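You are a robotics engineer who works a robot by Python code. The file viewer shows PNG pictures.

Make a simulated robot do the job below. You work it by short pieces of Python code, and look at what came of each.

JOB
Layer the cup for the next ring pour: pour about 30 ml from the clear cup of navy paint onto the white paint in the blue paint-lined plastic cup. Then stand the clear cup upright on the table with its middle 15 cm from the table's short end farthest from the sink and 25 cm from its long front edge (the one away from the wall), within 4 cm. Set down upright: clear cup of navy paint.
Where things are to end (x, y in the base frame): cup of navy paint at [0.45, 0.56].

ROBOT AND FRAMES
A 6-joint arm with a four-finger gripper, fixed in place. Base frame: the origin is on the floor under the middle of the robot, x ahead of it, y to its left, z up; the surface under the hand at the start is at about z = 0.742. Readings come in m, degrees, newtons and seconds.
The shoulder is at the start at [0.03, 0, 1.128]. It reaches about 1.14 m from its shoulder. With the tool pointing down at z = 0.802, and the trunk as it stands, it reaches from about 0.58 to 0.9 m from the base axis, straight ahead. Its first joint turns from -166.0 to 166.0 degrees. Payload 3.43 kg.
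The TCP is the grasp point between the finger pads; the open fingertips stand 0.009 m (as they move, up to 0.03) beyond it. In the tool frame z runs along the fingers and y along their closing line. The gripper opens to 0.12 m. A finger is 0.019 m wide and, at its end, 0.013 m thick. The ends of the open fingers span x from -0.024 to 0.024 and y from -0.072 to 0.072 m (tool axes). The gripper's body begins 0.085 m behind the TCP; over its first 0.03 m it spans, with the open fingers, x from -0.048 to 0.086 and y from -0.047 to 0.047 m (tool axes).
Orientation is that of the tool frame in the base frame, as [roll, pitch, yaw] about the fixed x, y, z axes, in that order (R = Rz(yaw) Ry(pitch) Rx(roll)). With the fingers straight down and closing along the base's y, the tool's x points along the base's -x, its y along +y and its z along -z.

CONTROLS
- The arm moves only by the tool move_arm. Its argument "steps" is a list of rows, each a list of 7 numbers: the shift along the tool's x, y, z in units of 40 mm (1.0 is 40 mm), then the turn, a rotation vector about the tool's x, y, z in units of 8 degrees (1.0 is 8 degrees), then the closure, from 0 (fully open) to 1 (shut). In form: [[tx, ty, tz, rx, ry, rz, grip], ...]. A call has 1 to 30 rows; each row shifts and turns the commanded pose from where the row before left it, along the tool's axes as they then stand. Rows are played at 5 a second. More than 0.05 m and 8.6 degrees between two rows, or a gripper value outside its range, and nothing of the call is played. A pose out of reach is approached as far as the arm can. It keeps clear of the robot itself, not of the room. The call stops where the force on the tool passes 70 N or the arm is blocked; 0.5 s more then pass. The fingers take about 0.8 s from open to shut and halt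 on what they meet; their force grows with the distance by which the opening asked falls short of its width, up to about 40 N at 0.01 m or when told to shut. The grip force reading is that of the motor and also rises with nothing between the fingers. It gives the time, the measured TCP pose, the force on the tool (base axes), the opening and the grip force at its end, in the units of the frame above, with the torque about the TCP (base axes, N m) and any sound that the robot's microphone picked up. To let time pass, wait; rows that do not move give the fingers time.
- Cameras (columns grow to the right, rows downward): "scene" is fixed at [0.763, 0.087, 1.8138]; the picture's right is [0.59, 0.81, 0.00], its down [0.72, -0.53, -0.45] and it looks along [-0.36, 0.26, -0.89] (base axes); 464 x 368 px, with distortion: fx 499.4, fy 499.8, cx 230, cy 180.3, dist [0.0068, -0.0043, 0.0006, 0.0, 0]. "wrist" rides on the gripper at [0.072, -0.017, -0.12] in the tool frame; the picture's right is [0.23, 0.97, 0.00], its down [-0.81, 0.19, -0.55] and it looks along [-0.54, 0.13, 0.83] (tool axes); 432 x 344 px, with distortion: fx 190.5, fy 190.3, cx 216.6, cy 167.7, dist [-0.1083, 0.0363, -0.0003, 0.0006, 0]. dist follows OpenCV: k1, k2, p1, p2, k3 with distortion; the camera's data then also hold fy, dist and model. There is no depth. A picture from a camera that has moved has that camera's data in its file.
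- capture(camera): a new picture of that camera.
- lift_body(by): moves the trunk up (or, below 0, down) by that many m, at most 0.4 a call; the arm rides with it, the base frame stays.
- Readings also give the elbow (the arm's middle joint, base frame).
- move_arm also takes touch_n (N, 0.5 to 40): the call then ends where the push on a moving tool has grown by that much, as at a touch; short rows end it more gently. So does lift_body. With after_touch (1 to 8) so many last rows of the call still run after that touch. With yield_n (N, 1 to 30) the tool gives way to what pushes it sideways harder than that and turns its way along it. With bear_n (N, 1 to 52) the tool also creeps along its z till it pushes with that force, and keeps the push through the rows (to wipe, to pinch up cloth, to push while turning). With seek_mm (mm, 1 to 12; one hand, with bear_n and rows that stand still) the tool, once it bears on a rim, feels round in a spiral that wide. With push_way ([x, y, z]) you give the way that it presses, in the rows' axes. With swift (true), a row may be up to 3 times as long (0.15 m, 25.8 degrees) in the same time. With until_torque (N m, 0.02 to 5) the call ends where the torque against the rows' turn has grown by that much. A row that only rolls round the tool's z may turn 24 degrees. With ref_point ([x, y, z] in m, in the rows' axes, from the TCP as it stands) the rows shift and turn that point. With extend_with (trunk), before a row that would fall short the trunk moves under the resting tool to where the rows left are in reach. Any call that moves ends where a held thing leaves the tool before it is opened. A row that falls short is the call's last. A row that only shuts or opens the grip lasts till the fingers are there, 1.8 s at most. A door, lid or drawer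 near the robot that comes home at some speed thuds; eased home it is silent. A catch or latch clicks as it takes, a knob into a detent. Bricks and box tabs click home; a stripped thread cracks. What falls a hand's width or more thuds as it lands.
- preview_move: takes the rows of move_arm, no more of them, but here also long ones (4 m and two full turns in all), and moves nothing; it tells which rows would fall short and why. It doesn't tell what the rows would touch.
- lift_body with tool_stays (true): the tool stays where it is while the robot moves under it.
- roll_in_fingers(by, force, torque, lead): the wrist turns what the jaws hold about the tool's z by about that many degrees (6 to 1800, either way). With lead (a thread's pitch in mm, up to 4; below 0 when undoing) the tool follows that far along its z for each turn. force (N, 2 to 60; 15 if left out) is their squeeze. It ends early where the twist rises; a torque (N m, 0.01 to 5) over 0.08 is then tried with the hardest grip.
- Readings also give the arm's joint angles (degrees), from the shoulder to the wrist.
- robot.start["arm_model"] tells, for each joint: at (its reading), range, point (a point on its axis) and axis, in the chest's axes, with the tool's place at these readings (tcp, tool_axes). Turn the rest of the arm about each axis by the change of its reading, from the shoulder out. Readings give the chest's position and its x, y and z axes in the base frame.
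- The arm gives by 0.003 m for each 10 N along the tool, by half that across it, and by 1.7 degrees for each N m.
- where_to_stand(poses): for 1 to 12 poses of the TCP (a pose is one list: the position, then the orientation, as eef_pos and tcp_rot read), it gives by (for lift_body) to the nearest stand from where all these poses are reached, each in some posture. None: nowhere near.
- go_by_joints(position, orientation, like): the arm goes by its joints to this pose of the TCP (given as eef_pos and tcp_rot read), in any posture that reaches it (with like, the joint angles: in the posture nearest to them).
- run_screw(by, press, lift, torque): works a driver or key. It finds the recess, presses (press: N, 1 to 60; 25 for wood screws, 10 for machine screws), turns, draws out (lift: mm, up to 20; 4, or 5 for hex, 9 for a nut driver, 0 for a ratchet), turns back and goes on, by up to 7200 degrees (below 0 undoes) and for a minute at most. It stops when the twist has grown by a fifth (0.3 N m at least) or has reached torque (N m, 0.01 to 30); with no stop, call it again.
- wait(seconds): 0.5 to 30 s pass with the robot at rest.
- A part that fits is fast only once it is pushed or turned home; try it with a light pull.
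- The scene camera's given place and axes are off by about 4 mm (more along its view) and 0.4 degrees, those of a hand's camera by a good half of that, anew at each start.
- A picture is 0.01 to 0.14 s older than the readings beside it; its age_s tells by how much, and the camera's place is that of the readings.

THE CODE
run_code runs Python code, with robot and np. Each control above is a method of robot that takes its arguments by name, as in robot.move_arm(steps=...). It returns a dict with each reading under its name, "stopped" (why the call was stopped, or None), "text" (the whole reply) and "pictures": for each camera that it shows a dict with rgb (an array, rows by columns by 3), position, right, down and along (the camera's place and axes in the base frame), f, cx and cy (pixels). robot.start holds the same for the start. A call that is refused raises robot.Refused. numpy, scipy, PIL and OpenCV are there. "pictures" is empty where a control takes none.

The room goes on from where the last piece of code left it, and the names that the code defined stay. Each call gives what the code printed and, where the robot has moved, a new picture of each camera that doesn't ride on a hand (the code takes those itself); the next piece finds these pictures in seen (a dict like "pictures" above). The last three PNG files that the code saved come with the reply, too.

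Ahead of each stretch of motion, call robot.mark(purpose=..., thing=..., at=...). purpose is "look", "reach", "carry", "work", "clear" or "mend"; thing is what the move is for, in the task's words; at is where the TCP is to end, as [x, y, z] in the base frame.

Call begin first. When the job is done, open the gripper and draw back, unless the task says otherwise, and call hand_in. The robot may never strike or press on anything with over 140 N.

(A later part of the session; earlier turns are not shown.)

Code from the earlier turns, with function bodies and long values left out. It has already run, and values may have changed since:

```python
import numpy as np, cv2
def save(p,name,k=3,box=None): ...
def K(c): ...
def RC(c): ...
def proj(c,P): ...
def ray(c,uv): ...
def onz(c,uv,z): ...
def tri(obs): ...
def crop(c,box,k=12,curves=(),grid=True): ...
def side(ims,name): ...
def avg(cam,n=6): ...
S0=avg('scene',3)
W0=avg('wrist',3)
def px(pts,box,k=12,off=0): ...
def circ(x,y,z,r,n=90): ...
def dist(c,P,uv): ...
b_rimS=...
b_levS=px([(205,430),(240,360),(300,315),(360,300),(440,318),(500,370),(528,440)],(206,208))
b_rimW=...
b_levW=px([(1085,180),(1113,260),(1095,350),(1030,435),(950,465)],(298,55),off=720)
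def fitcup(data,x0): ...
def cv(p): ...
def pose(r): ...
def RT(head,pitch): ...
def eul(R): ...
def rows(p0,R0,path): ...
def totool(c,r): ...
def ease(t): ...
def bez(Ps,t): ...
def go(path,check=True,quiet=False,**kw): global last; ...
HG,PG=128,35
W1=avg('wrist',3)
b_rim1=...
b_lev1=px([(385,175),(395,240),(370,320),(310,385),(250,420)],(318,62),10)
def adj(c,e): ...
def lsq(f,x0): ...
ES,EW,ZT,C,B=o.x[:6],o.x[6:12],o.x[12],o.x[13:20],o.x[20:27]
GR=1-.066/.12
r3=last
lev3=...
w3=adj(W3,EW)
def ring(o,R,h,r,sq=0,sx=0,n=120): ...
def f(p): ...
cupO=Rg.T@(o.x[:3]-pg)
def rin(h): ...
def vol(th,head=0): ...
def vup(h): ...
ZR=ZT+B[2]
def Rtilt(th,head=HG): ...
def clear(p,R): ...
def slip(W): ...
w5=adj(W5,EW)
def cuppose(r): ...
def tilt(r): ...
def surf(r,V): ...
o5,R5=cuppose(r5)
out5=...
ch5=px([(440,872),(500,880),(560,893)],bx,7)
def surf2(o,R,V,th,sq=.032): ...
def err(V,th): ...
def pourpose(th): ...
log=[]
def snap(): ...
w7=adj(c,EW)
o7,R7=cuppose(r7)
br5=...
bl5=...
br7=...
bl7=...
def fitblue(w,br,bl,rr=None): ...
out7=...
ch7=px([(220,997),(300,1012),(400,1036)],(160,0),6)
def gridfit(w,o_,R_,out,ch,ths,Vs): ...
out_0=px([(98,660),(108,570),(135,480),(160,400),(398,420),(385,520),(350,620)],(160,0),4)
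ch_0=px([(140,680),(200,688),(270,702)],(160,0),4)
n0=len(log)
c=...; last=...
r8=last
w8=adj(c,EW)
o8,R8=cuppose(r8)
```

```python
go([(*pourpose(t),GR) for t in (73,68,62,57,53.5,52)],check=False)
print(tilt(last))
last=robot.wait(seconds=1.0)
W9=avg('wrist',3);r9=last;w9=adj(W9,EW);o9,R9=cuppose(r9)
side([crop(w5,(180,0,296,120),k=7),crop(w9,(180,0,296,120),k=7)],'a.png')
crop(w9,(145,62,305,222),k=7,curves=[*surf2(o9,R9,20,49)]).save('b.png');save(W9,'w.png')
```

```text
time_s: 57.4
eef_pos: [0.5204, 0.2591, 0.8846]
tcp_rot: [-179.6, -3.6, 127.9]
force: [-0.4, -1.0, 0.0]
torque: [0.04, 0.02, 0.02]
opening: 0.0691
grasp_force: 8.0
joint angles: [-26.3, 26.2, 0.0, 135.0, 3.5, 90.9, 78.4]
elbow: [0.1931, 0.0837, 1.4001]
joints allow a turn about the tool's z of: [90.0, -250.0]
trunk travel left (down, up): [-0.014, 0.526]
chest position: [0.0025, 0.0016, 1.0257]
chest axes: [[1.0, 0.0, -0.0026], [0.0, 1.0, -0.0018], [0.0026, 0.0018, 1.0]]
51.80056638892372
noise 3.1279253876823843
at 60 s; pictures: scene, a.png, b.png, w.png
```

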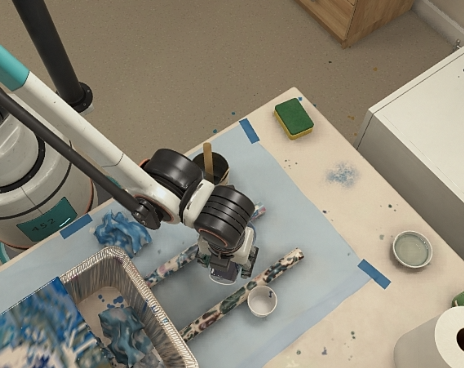

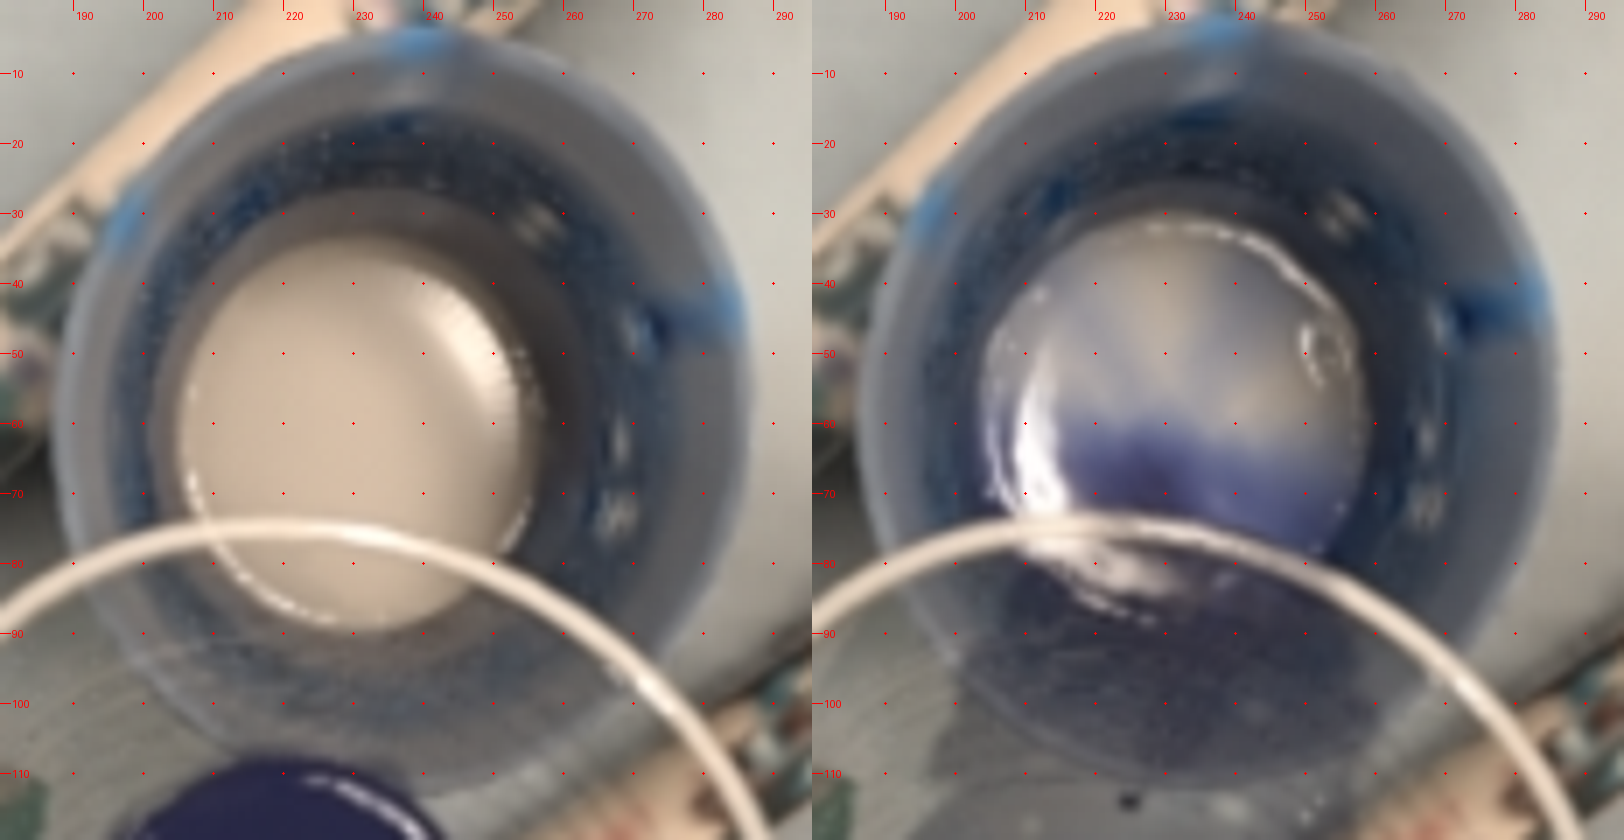

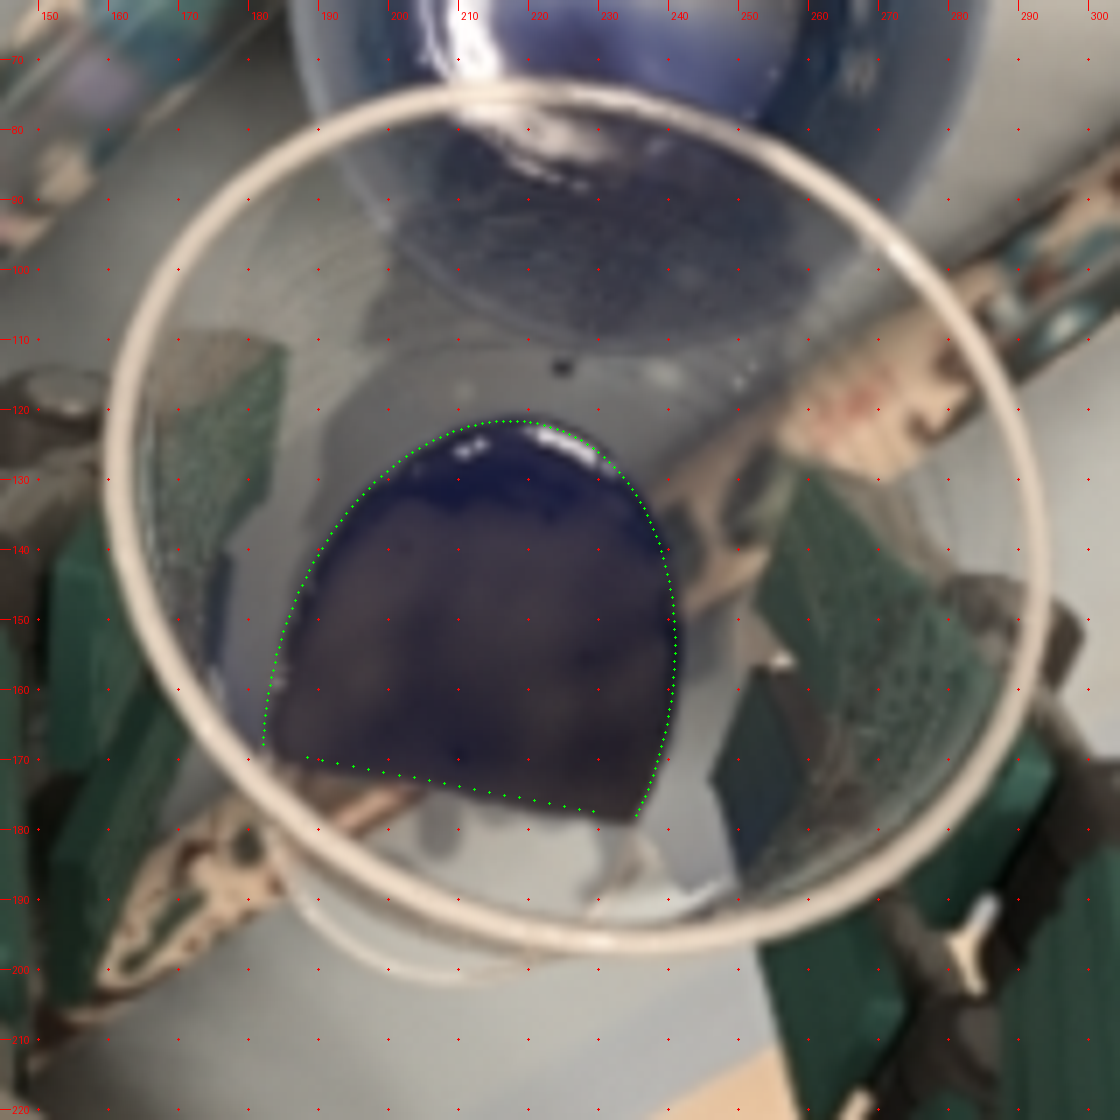

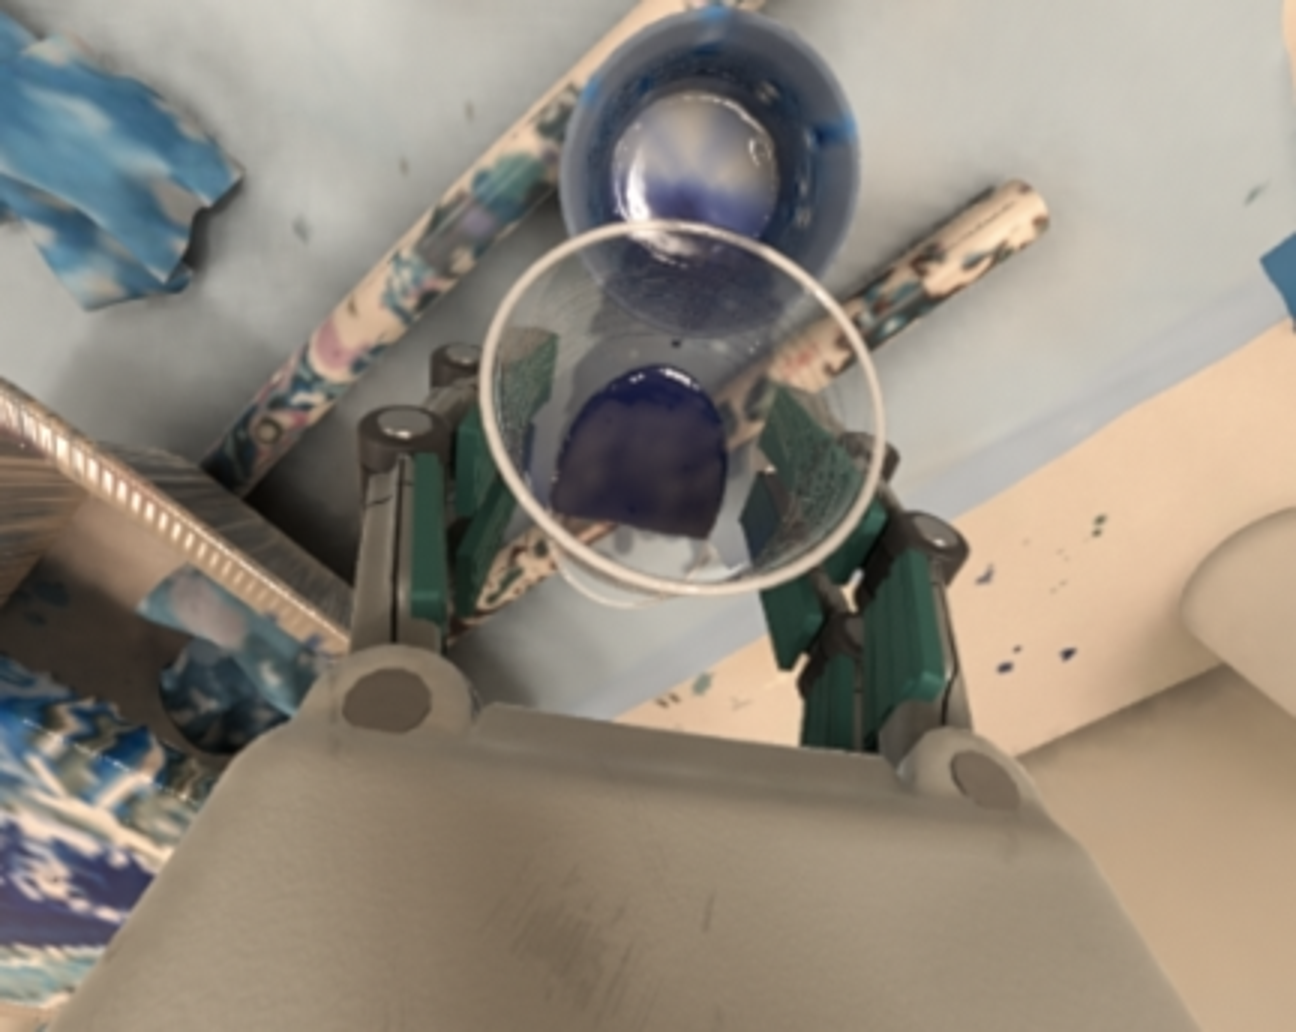

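```python
print('table edges',onz(adj(S0,ES),[(294,86.5),(463,263),(0,265)],ZT))
HP=140;RP=Rtilt(0,HP);PP=np.array([.451,.558,ZT])-RP@cupO;print(PP)
p,R=pose(last);N=24;pe=PP+[0,0,.005];path=[]
for i in range(1,N+1):
    t=ease(i/N);th=52*(1-ease(np.clip(i/N/.6,0,1)))
    path.append((bez([p,p+[.02,-.01,.06],[.51,.44,.93],pe+[0,0,.14],pe],t),Rtilt(th,HG+(HP-HG)*t),GR))
cl=[round(float(clear(*q[:2])),3) for q in path];print(cl)
assert min(cl)>.011
robot.mark(purpose='carry',thing='clear cup of navy paint',at=[float(v) for v in PP])
go(path)
if not last['stopped']:
    go([(PP+[0,0,z],RP,GR) for z in (.003,.001,-.0005,-.002)],check=False,touch_n=2.5)
W10=avg('wrist',2);print(slip(W10));save(W10,'w.png')
```

```text
table edges [[ 0.2043  0.7051  0.7403]
 [ 0.7983  0.7025  0.7403]
 [ 0.2014 -0.1297  0.7403]]
[0.4543 0.5538 0.7846]
[0.015, 0.018, 0.022, 0.026, 0.026, 0.023, 0.025, 0.03, 0.034, 0.039, 0.045, 0.056, 0.075, 0.096, 0.116, 0.134, 0.147, 0.155, 0.161, 0.163, 0.164, 0.164, 0.164, 0.164]
time_s: 65.3
eef_pos: [0.4563, 0.5535, 0.788]
tcp_rot: [180.0, -55.5, 139.6]
force: [0.1, -0.3, -1.1]
torque: [0.0, 0.02, 0.01]
opening: 0.0691
grasp_force: 8.0
joint angles: [-36.3, 61.7, 0.0, 140.0, 54.6, 100.8, 82.1]
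elbow: [0.3238, 0.2143, 1.2222]
joints allow a turn about the tool's z of: [90.0, -250.0]
trunk travel left (down, up): [-0.014, 0.526]
chest position: [0.0026, 0.0027, 1.0263]
chest axes: [[1.0, 0.0, -0.0033], [0.0, 1.0, -0.003], [0.0033, 0.003, 1.0]]
time_s: 67.0
eef_pos: [0.4533, 0.5543, 0.7847]
tcp_rot: [-179.8, -55.3, 140.1]
force: [-0.1, -0.3, -0.4]
torque: [0.01, -0.01, -0.02]
opening: 0.0691
grasp_force: 8.2
joint angles: [-36.5, 62.1, 0.0, 140.1, 54.5, 101.1, 82.0]
elbow: [0.3251, 0.2173, 1.222]
joints allow a turn about the tool's z of: [90.0, -250.0]
trunk travel left (down, up): [-0.014, 0.526]
chest position: [0.0025, 0.0027, 1.0263]
chest axes: [[1.0, 0.0, -0.0032], [0.0, 1.0, -0.003], [0.0032, 0.003, 1.0]]
stopped in row 4: the force on the tool changed by as much as was asked; the commanded pose now lies on the row's line, as far along as the tool got
noise 1.682851206081594
[(-1, -2, 0.9, 0.88), (0, 0, 0.99, 0.99)]
at 67 s; pictures: scene, w.png
```

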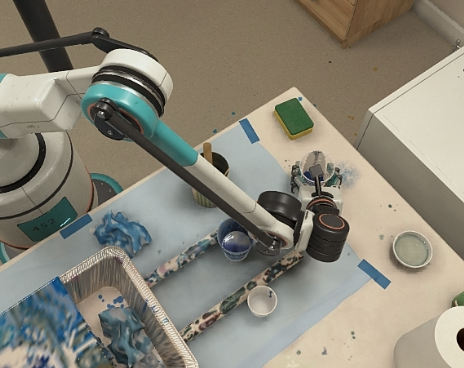

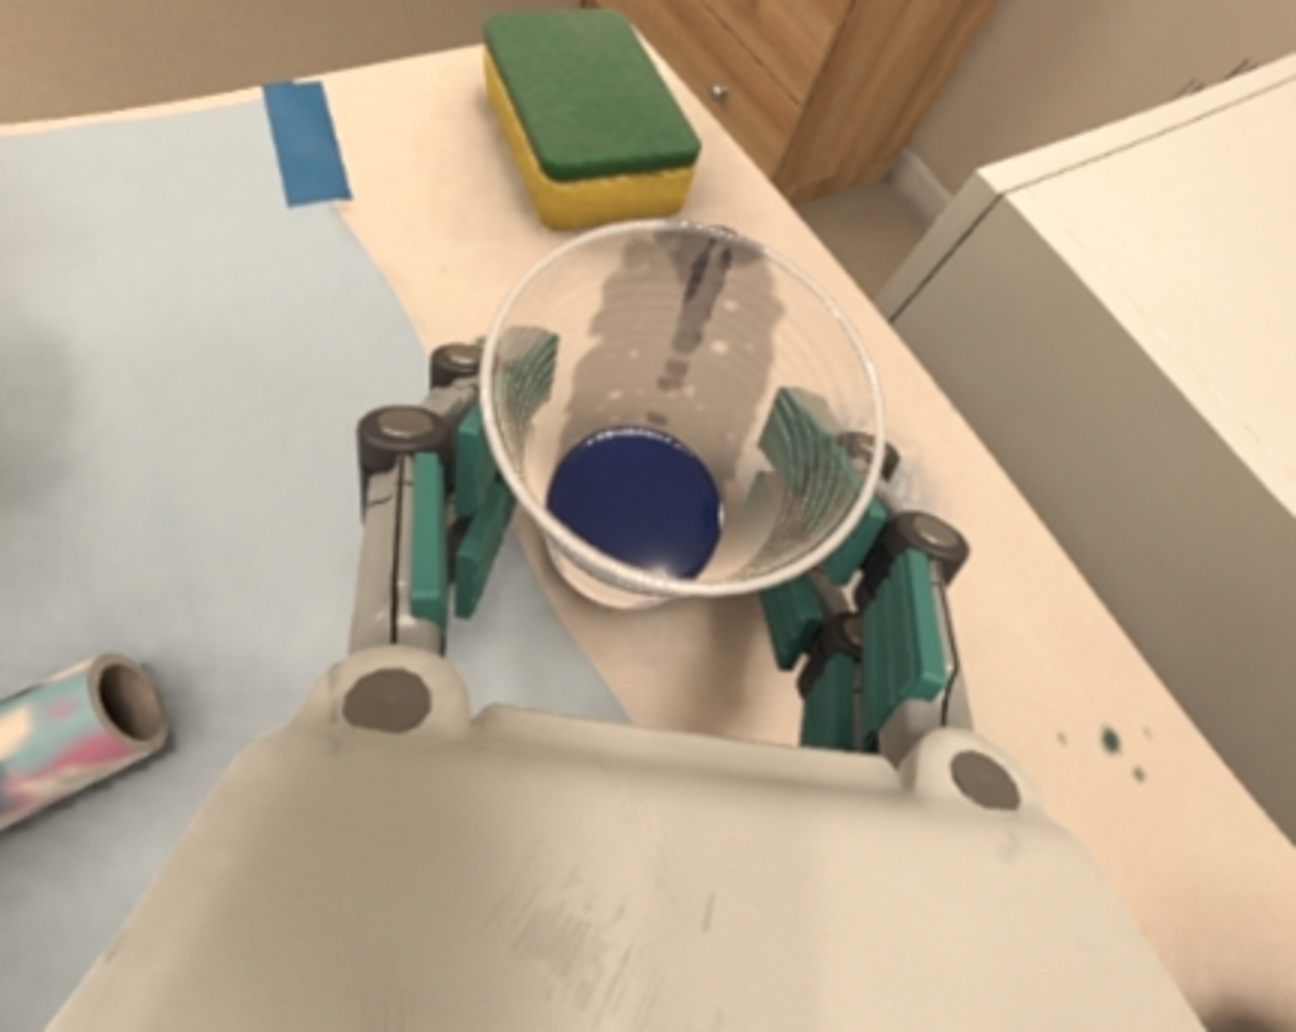

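```python
r10=last;w10=adj(W10,EW);oa,Ra=cuppose(r10);ob,Rb=cuppose(r3)
lev10=px([(548,500),(560,465),(590,437),(630,427),(670,436),(705,465),(722,510),(715,555),(698,578)],(0,0),3)
for w_,o_,R_,l in((w3,ob,Rb,lev3),(w10,oa,Ra,lev10)):
    o=lsq(lambda p:dist(w_,ring(o_,R_,p[0],rin(p[0]),p[1]),l),[.015,.03]);print(o.x,np.std(o.fun),vup(o.x[0]))
side([crop(w3,(170,125,255,210),k=8),crop(w10,(170,125,255,210),k=8,curves=[ring(oa,Ra,o.x[0],rin(o.x[0]),o.x[1])])],'a.png')
```

```text
[0.0233 0.0355] 0.19626213058381653 53.84608367203561
[0.0131 0.0504] 0.6418094789213449 26.642957058486807
at 67 s; pictures: a.png
```

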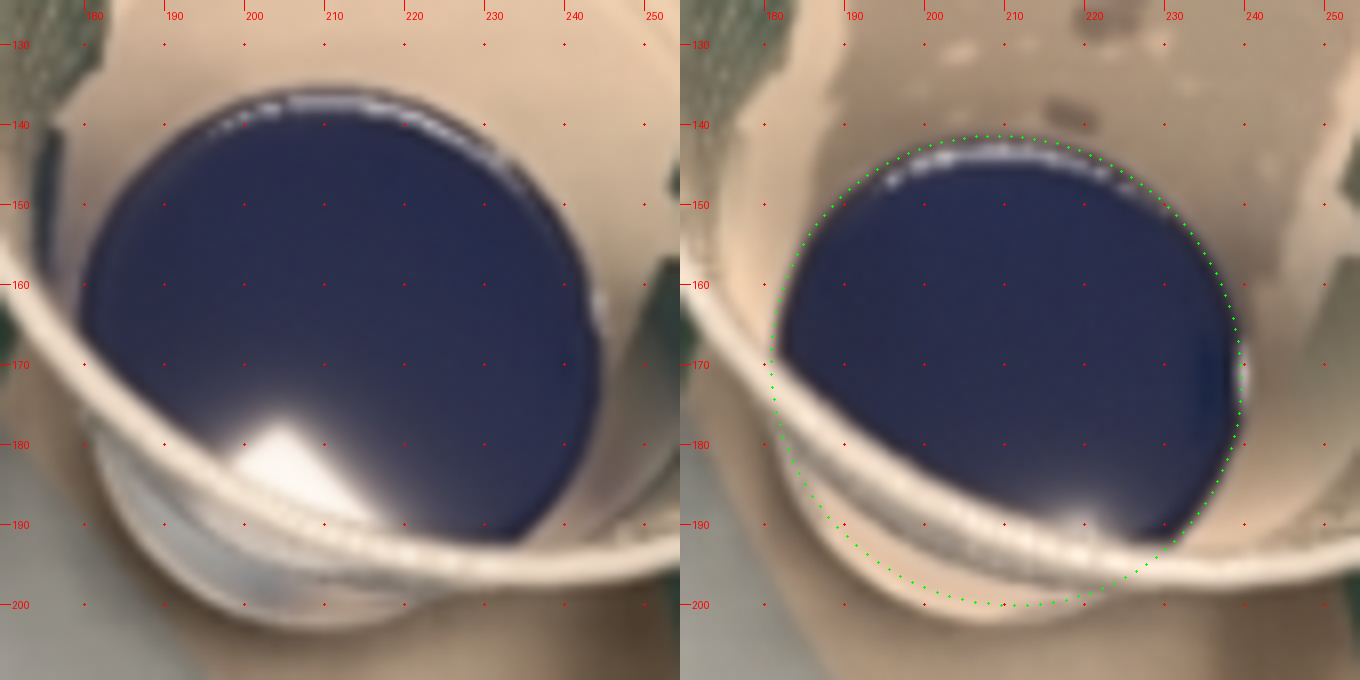

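```python
p,R=pose(last);pe=p-.12*RP[:,2]+[0,0,.07]
robot.mark(purpose='clear',thing='clear cup of navy paint',at=[float(v) for v in pe])
path=[(p,R,g) for g in (.36,.2,.05)]
N=9
path+=[(bez([p,p-.08*RP[:,2],pe],ease(i/N)),R,0) for i in range(1,N+1)]
go(path)
W11=avg('wrist',3);S11=avg('scene',3);save(W11,'w.png');save(S11,'s.png',4,(150,90,450,350))
Cn=C.copy();Cn[:2]=[.45,.558];Cn[5:]=[.0125,.028]
uv=proj(W11,[.45,.558,.79])[0].astype(int)
side([crop(adj(S11,ES),(285,140,345,205),k=10,curves=cv(Cn)),crop(adj(W11,EW),(uv[0]-45,uv[1]-45,uv[0]+45,uv[1]+45),k=7,curves=cv(Cn))],'a.png')
```

```text
time_s: 70.8
eef_pos: [0.5282, 0.4913, 0.9233]
tcp_rot: [-180.0, -55.1, 140.1]
force: [-0.3, 0.4, 0.4]
torque: [-0.01, -0.01, 0.04]
opening: 0.1201
grasp_force: 0.2
joint angles: [-29.1, 51.7, 0.0, 124.8, 53.3, 107.1, 77.4]
elbow: [0.3138, 0.1599, 1.2852]
joints allow a turn about the tool's z of: [90.0, -250.0]
trunk travel left (down, up): [-0.014, 0.526]
chest position: [0.0028, 0.0022, 1.0263]
chest axes: [[1.0, 0.0, -0.0035], [0.0, 1.0, -0.0025], [0.0035, 0.0025, 1.0]]
noise 1.4062975866237941
noise 1.0829944250130858
at 71 s; pictures: scene, w.png, s.png, a.png
```

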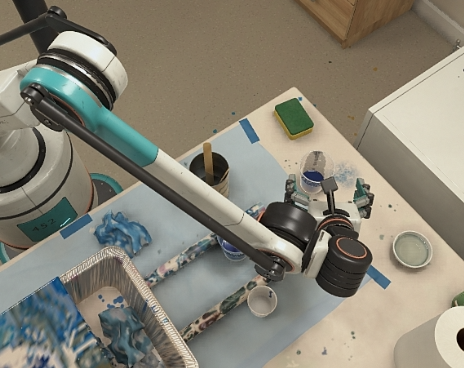

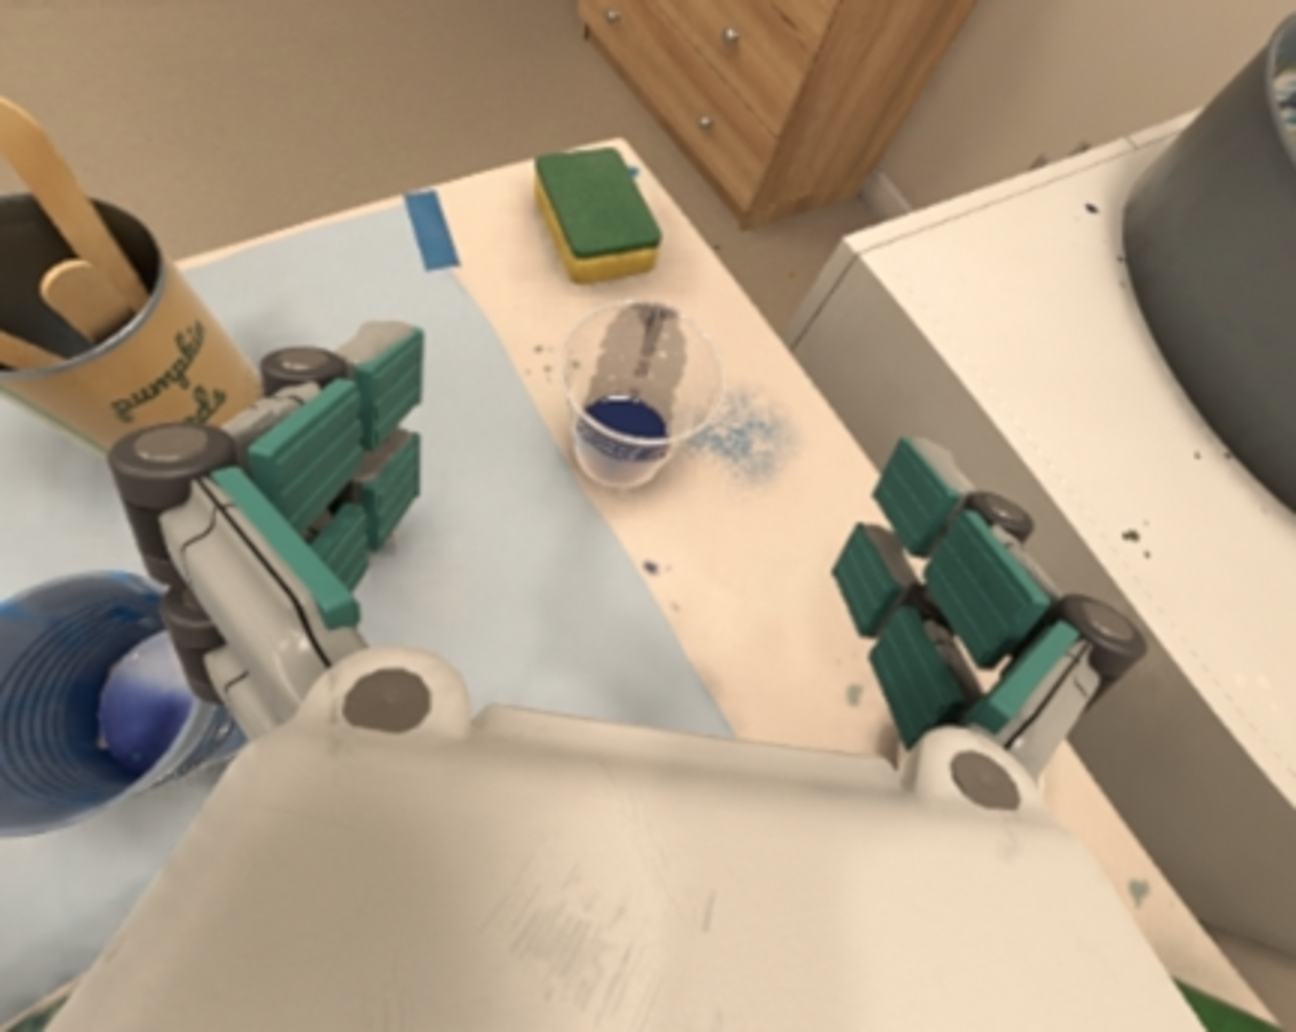

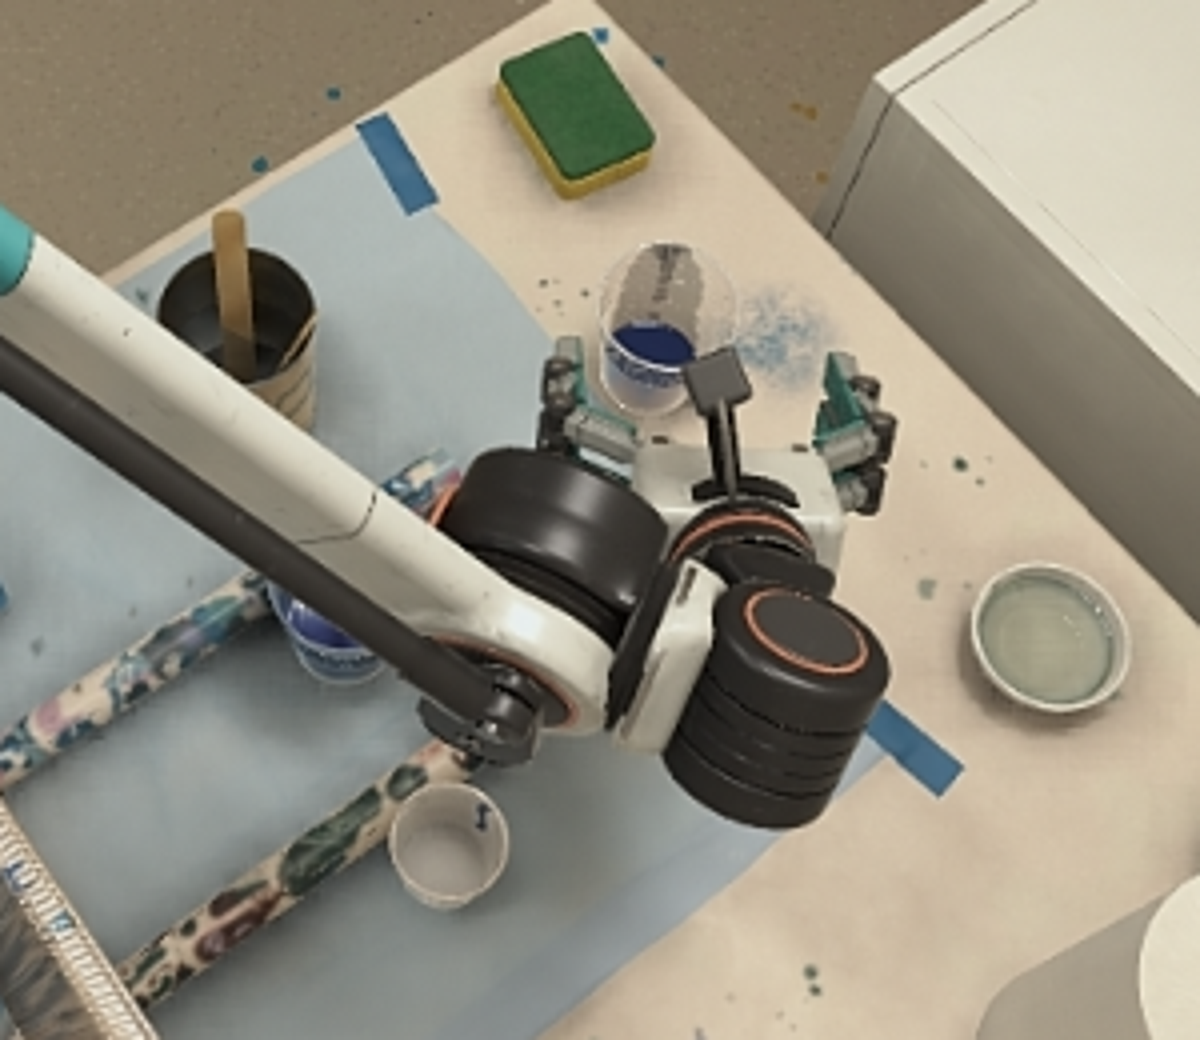

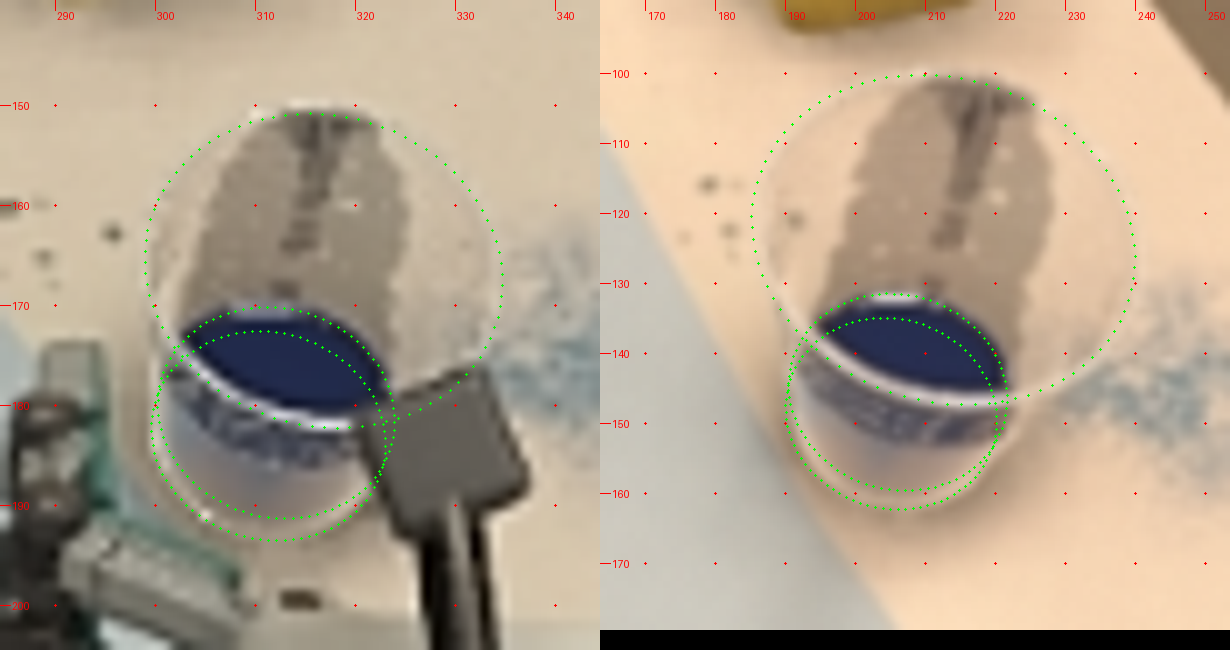

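Request:
hand_in()

```text
Handed in.
```

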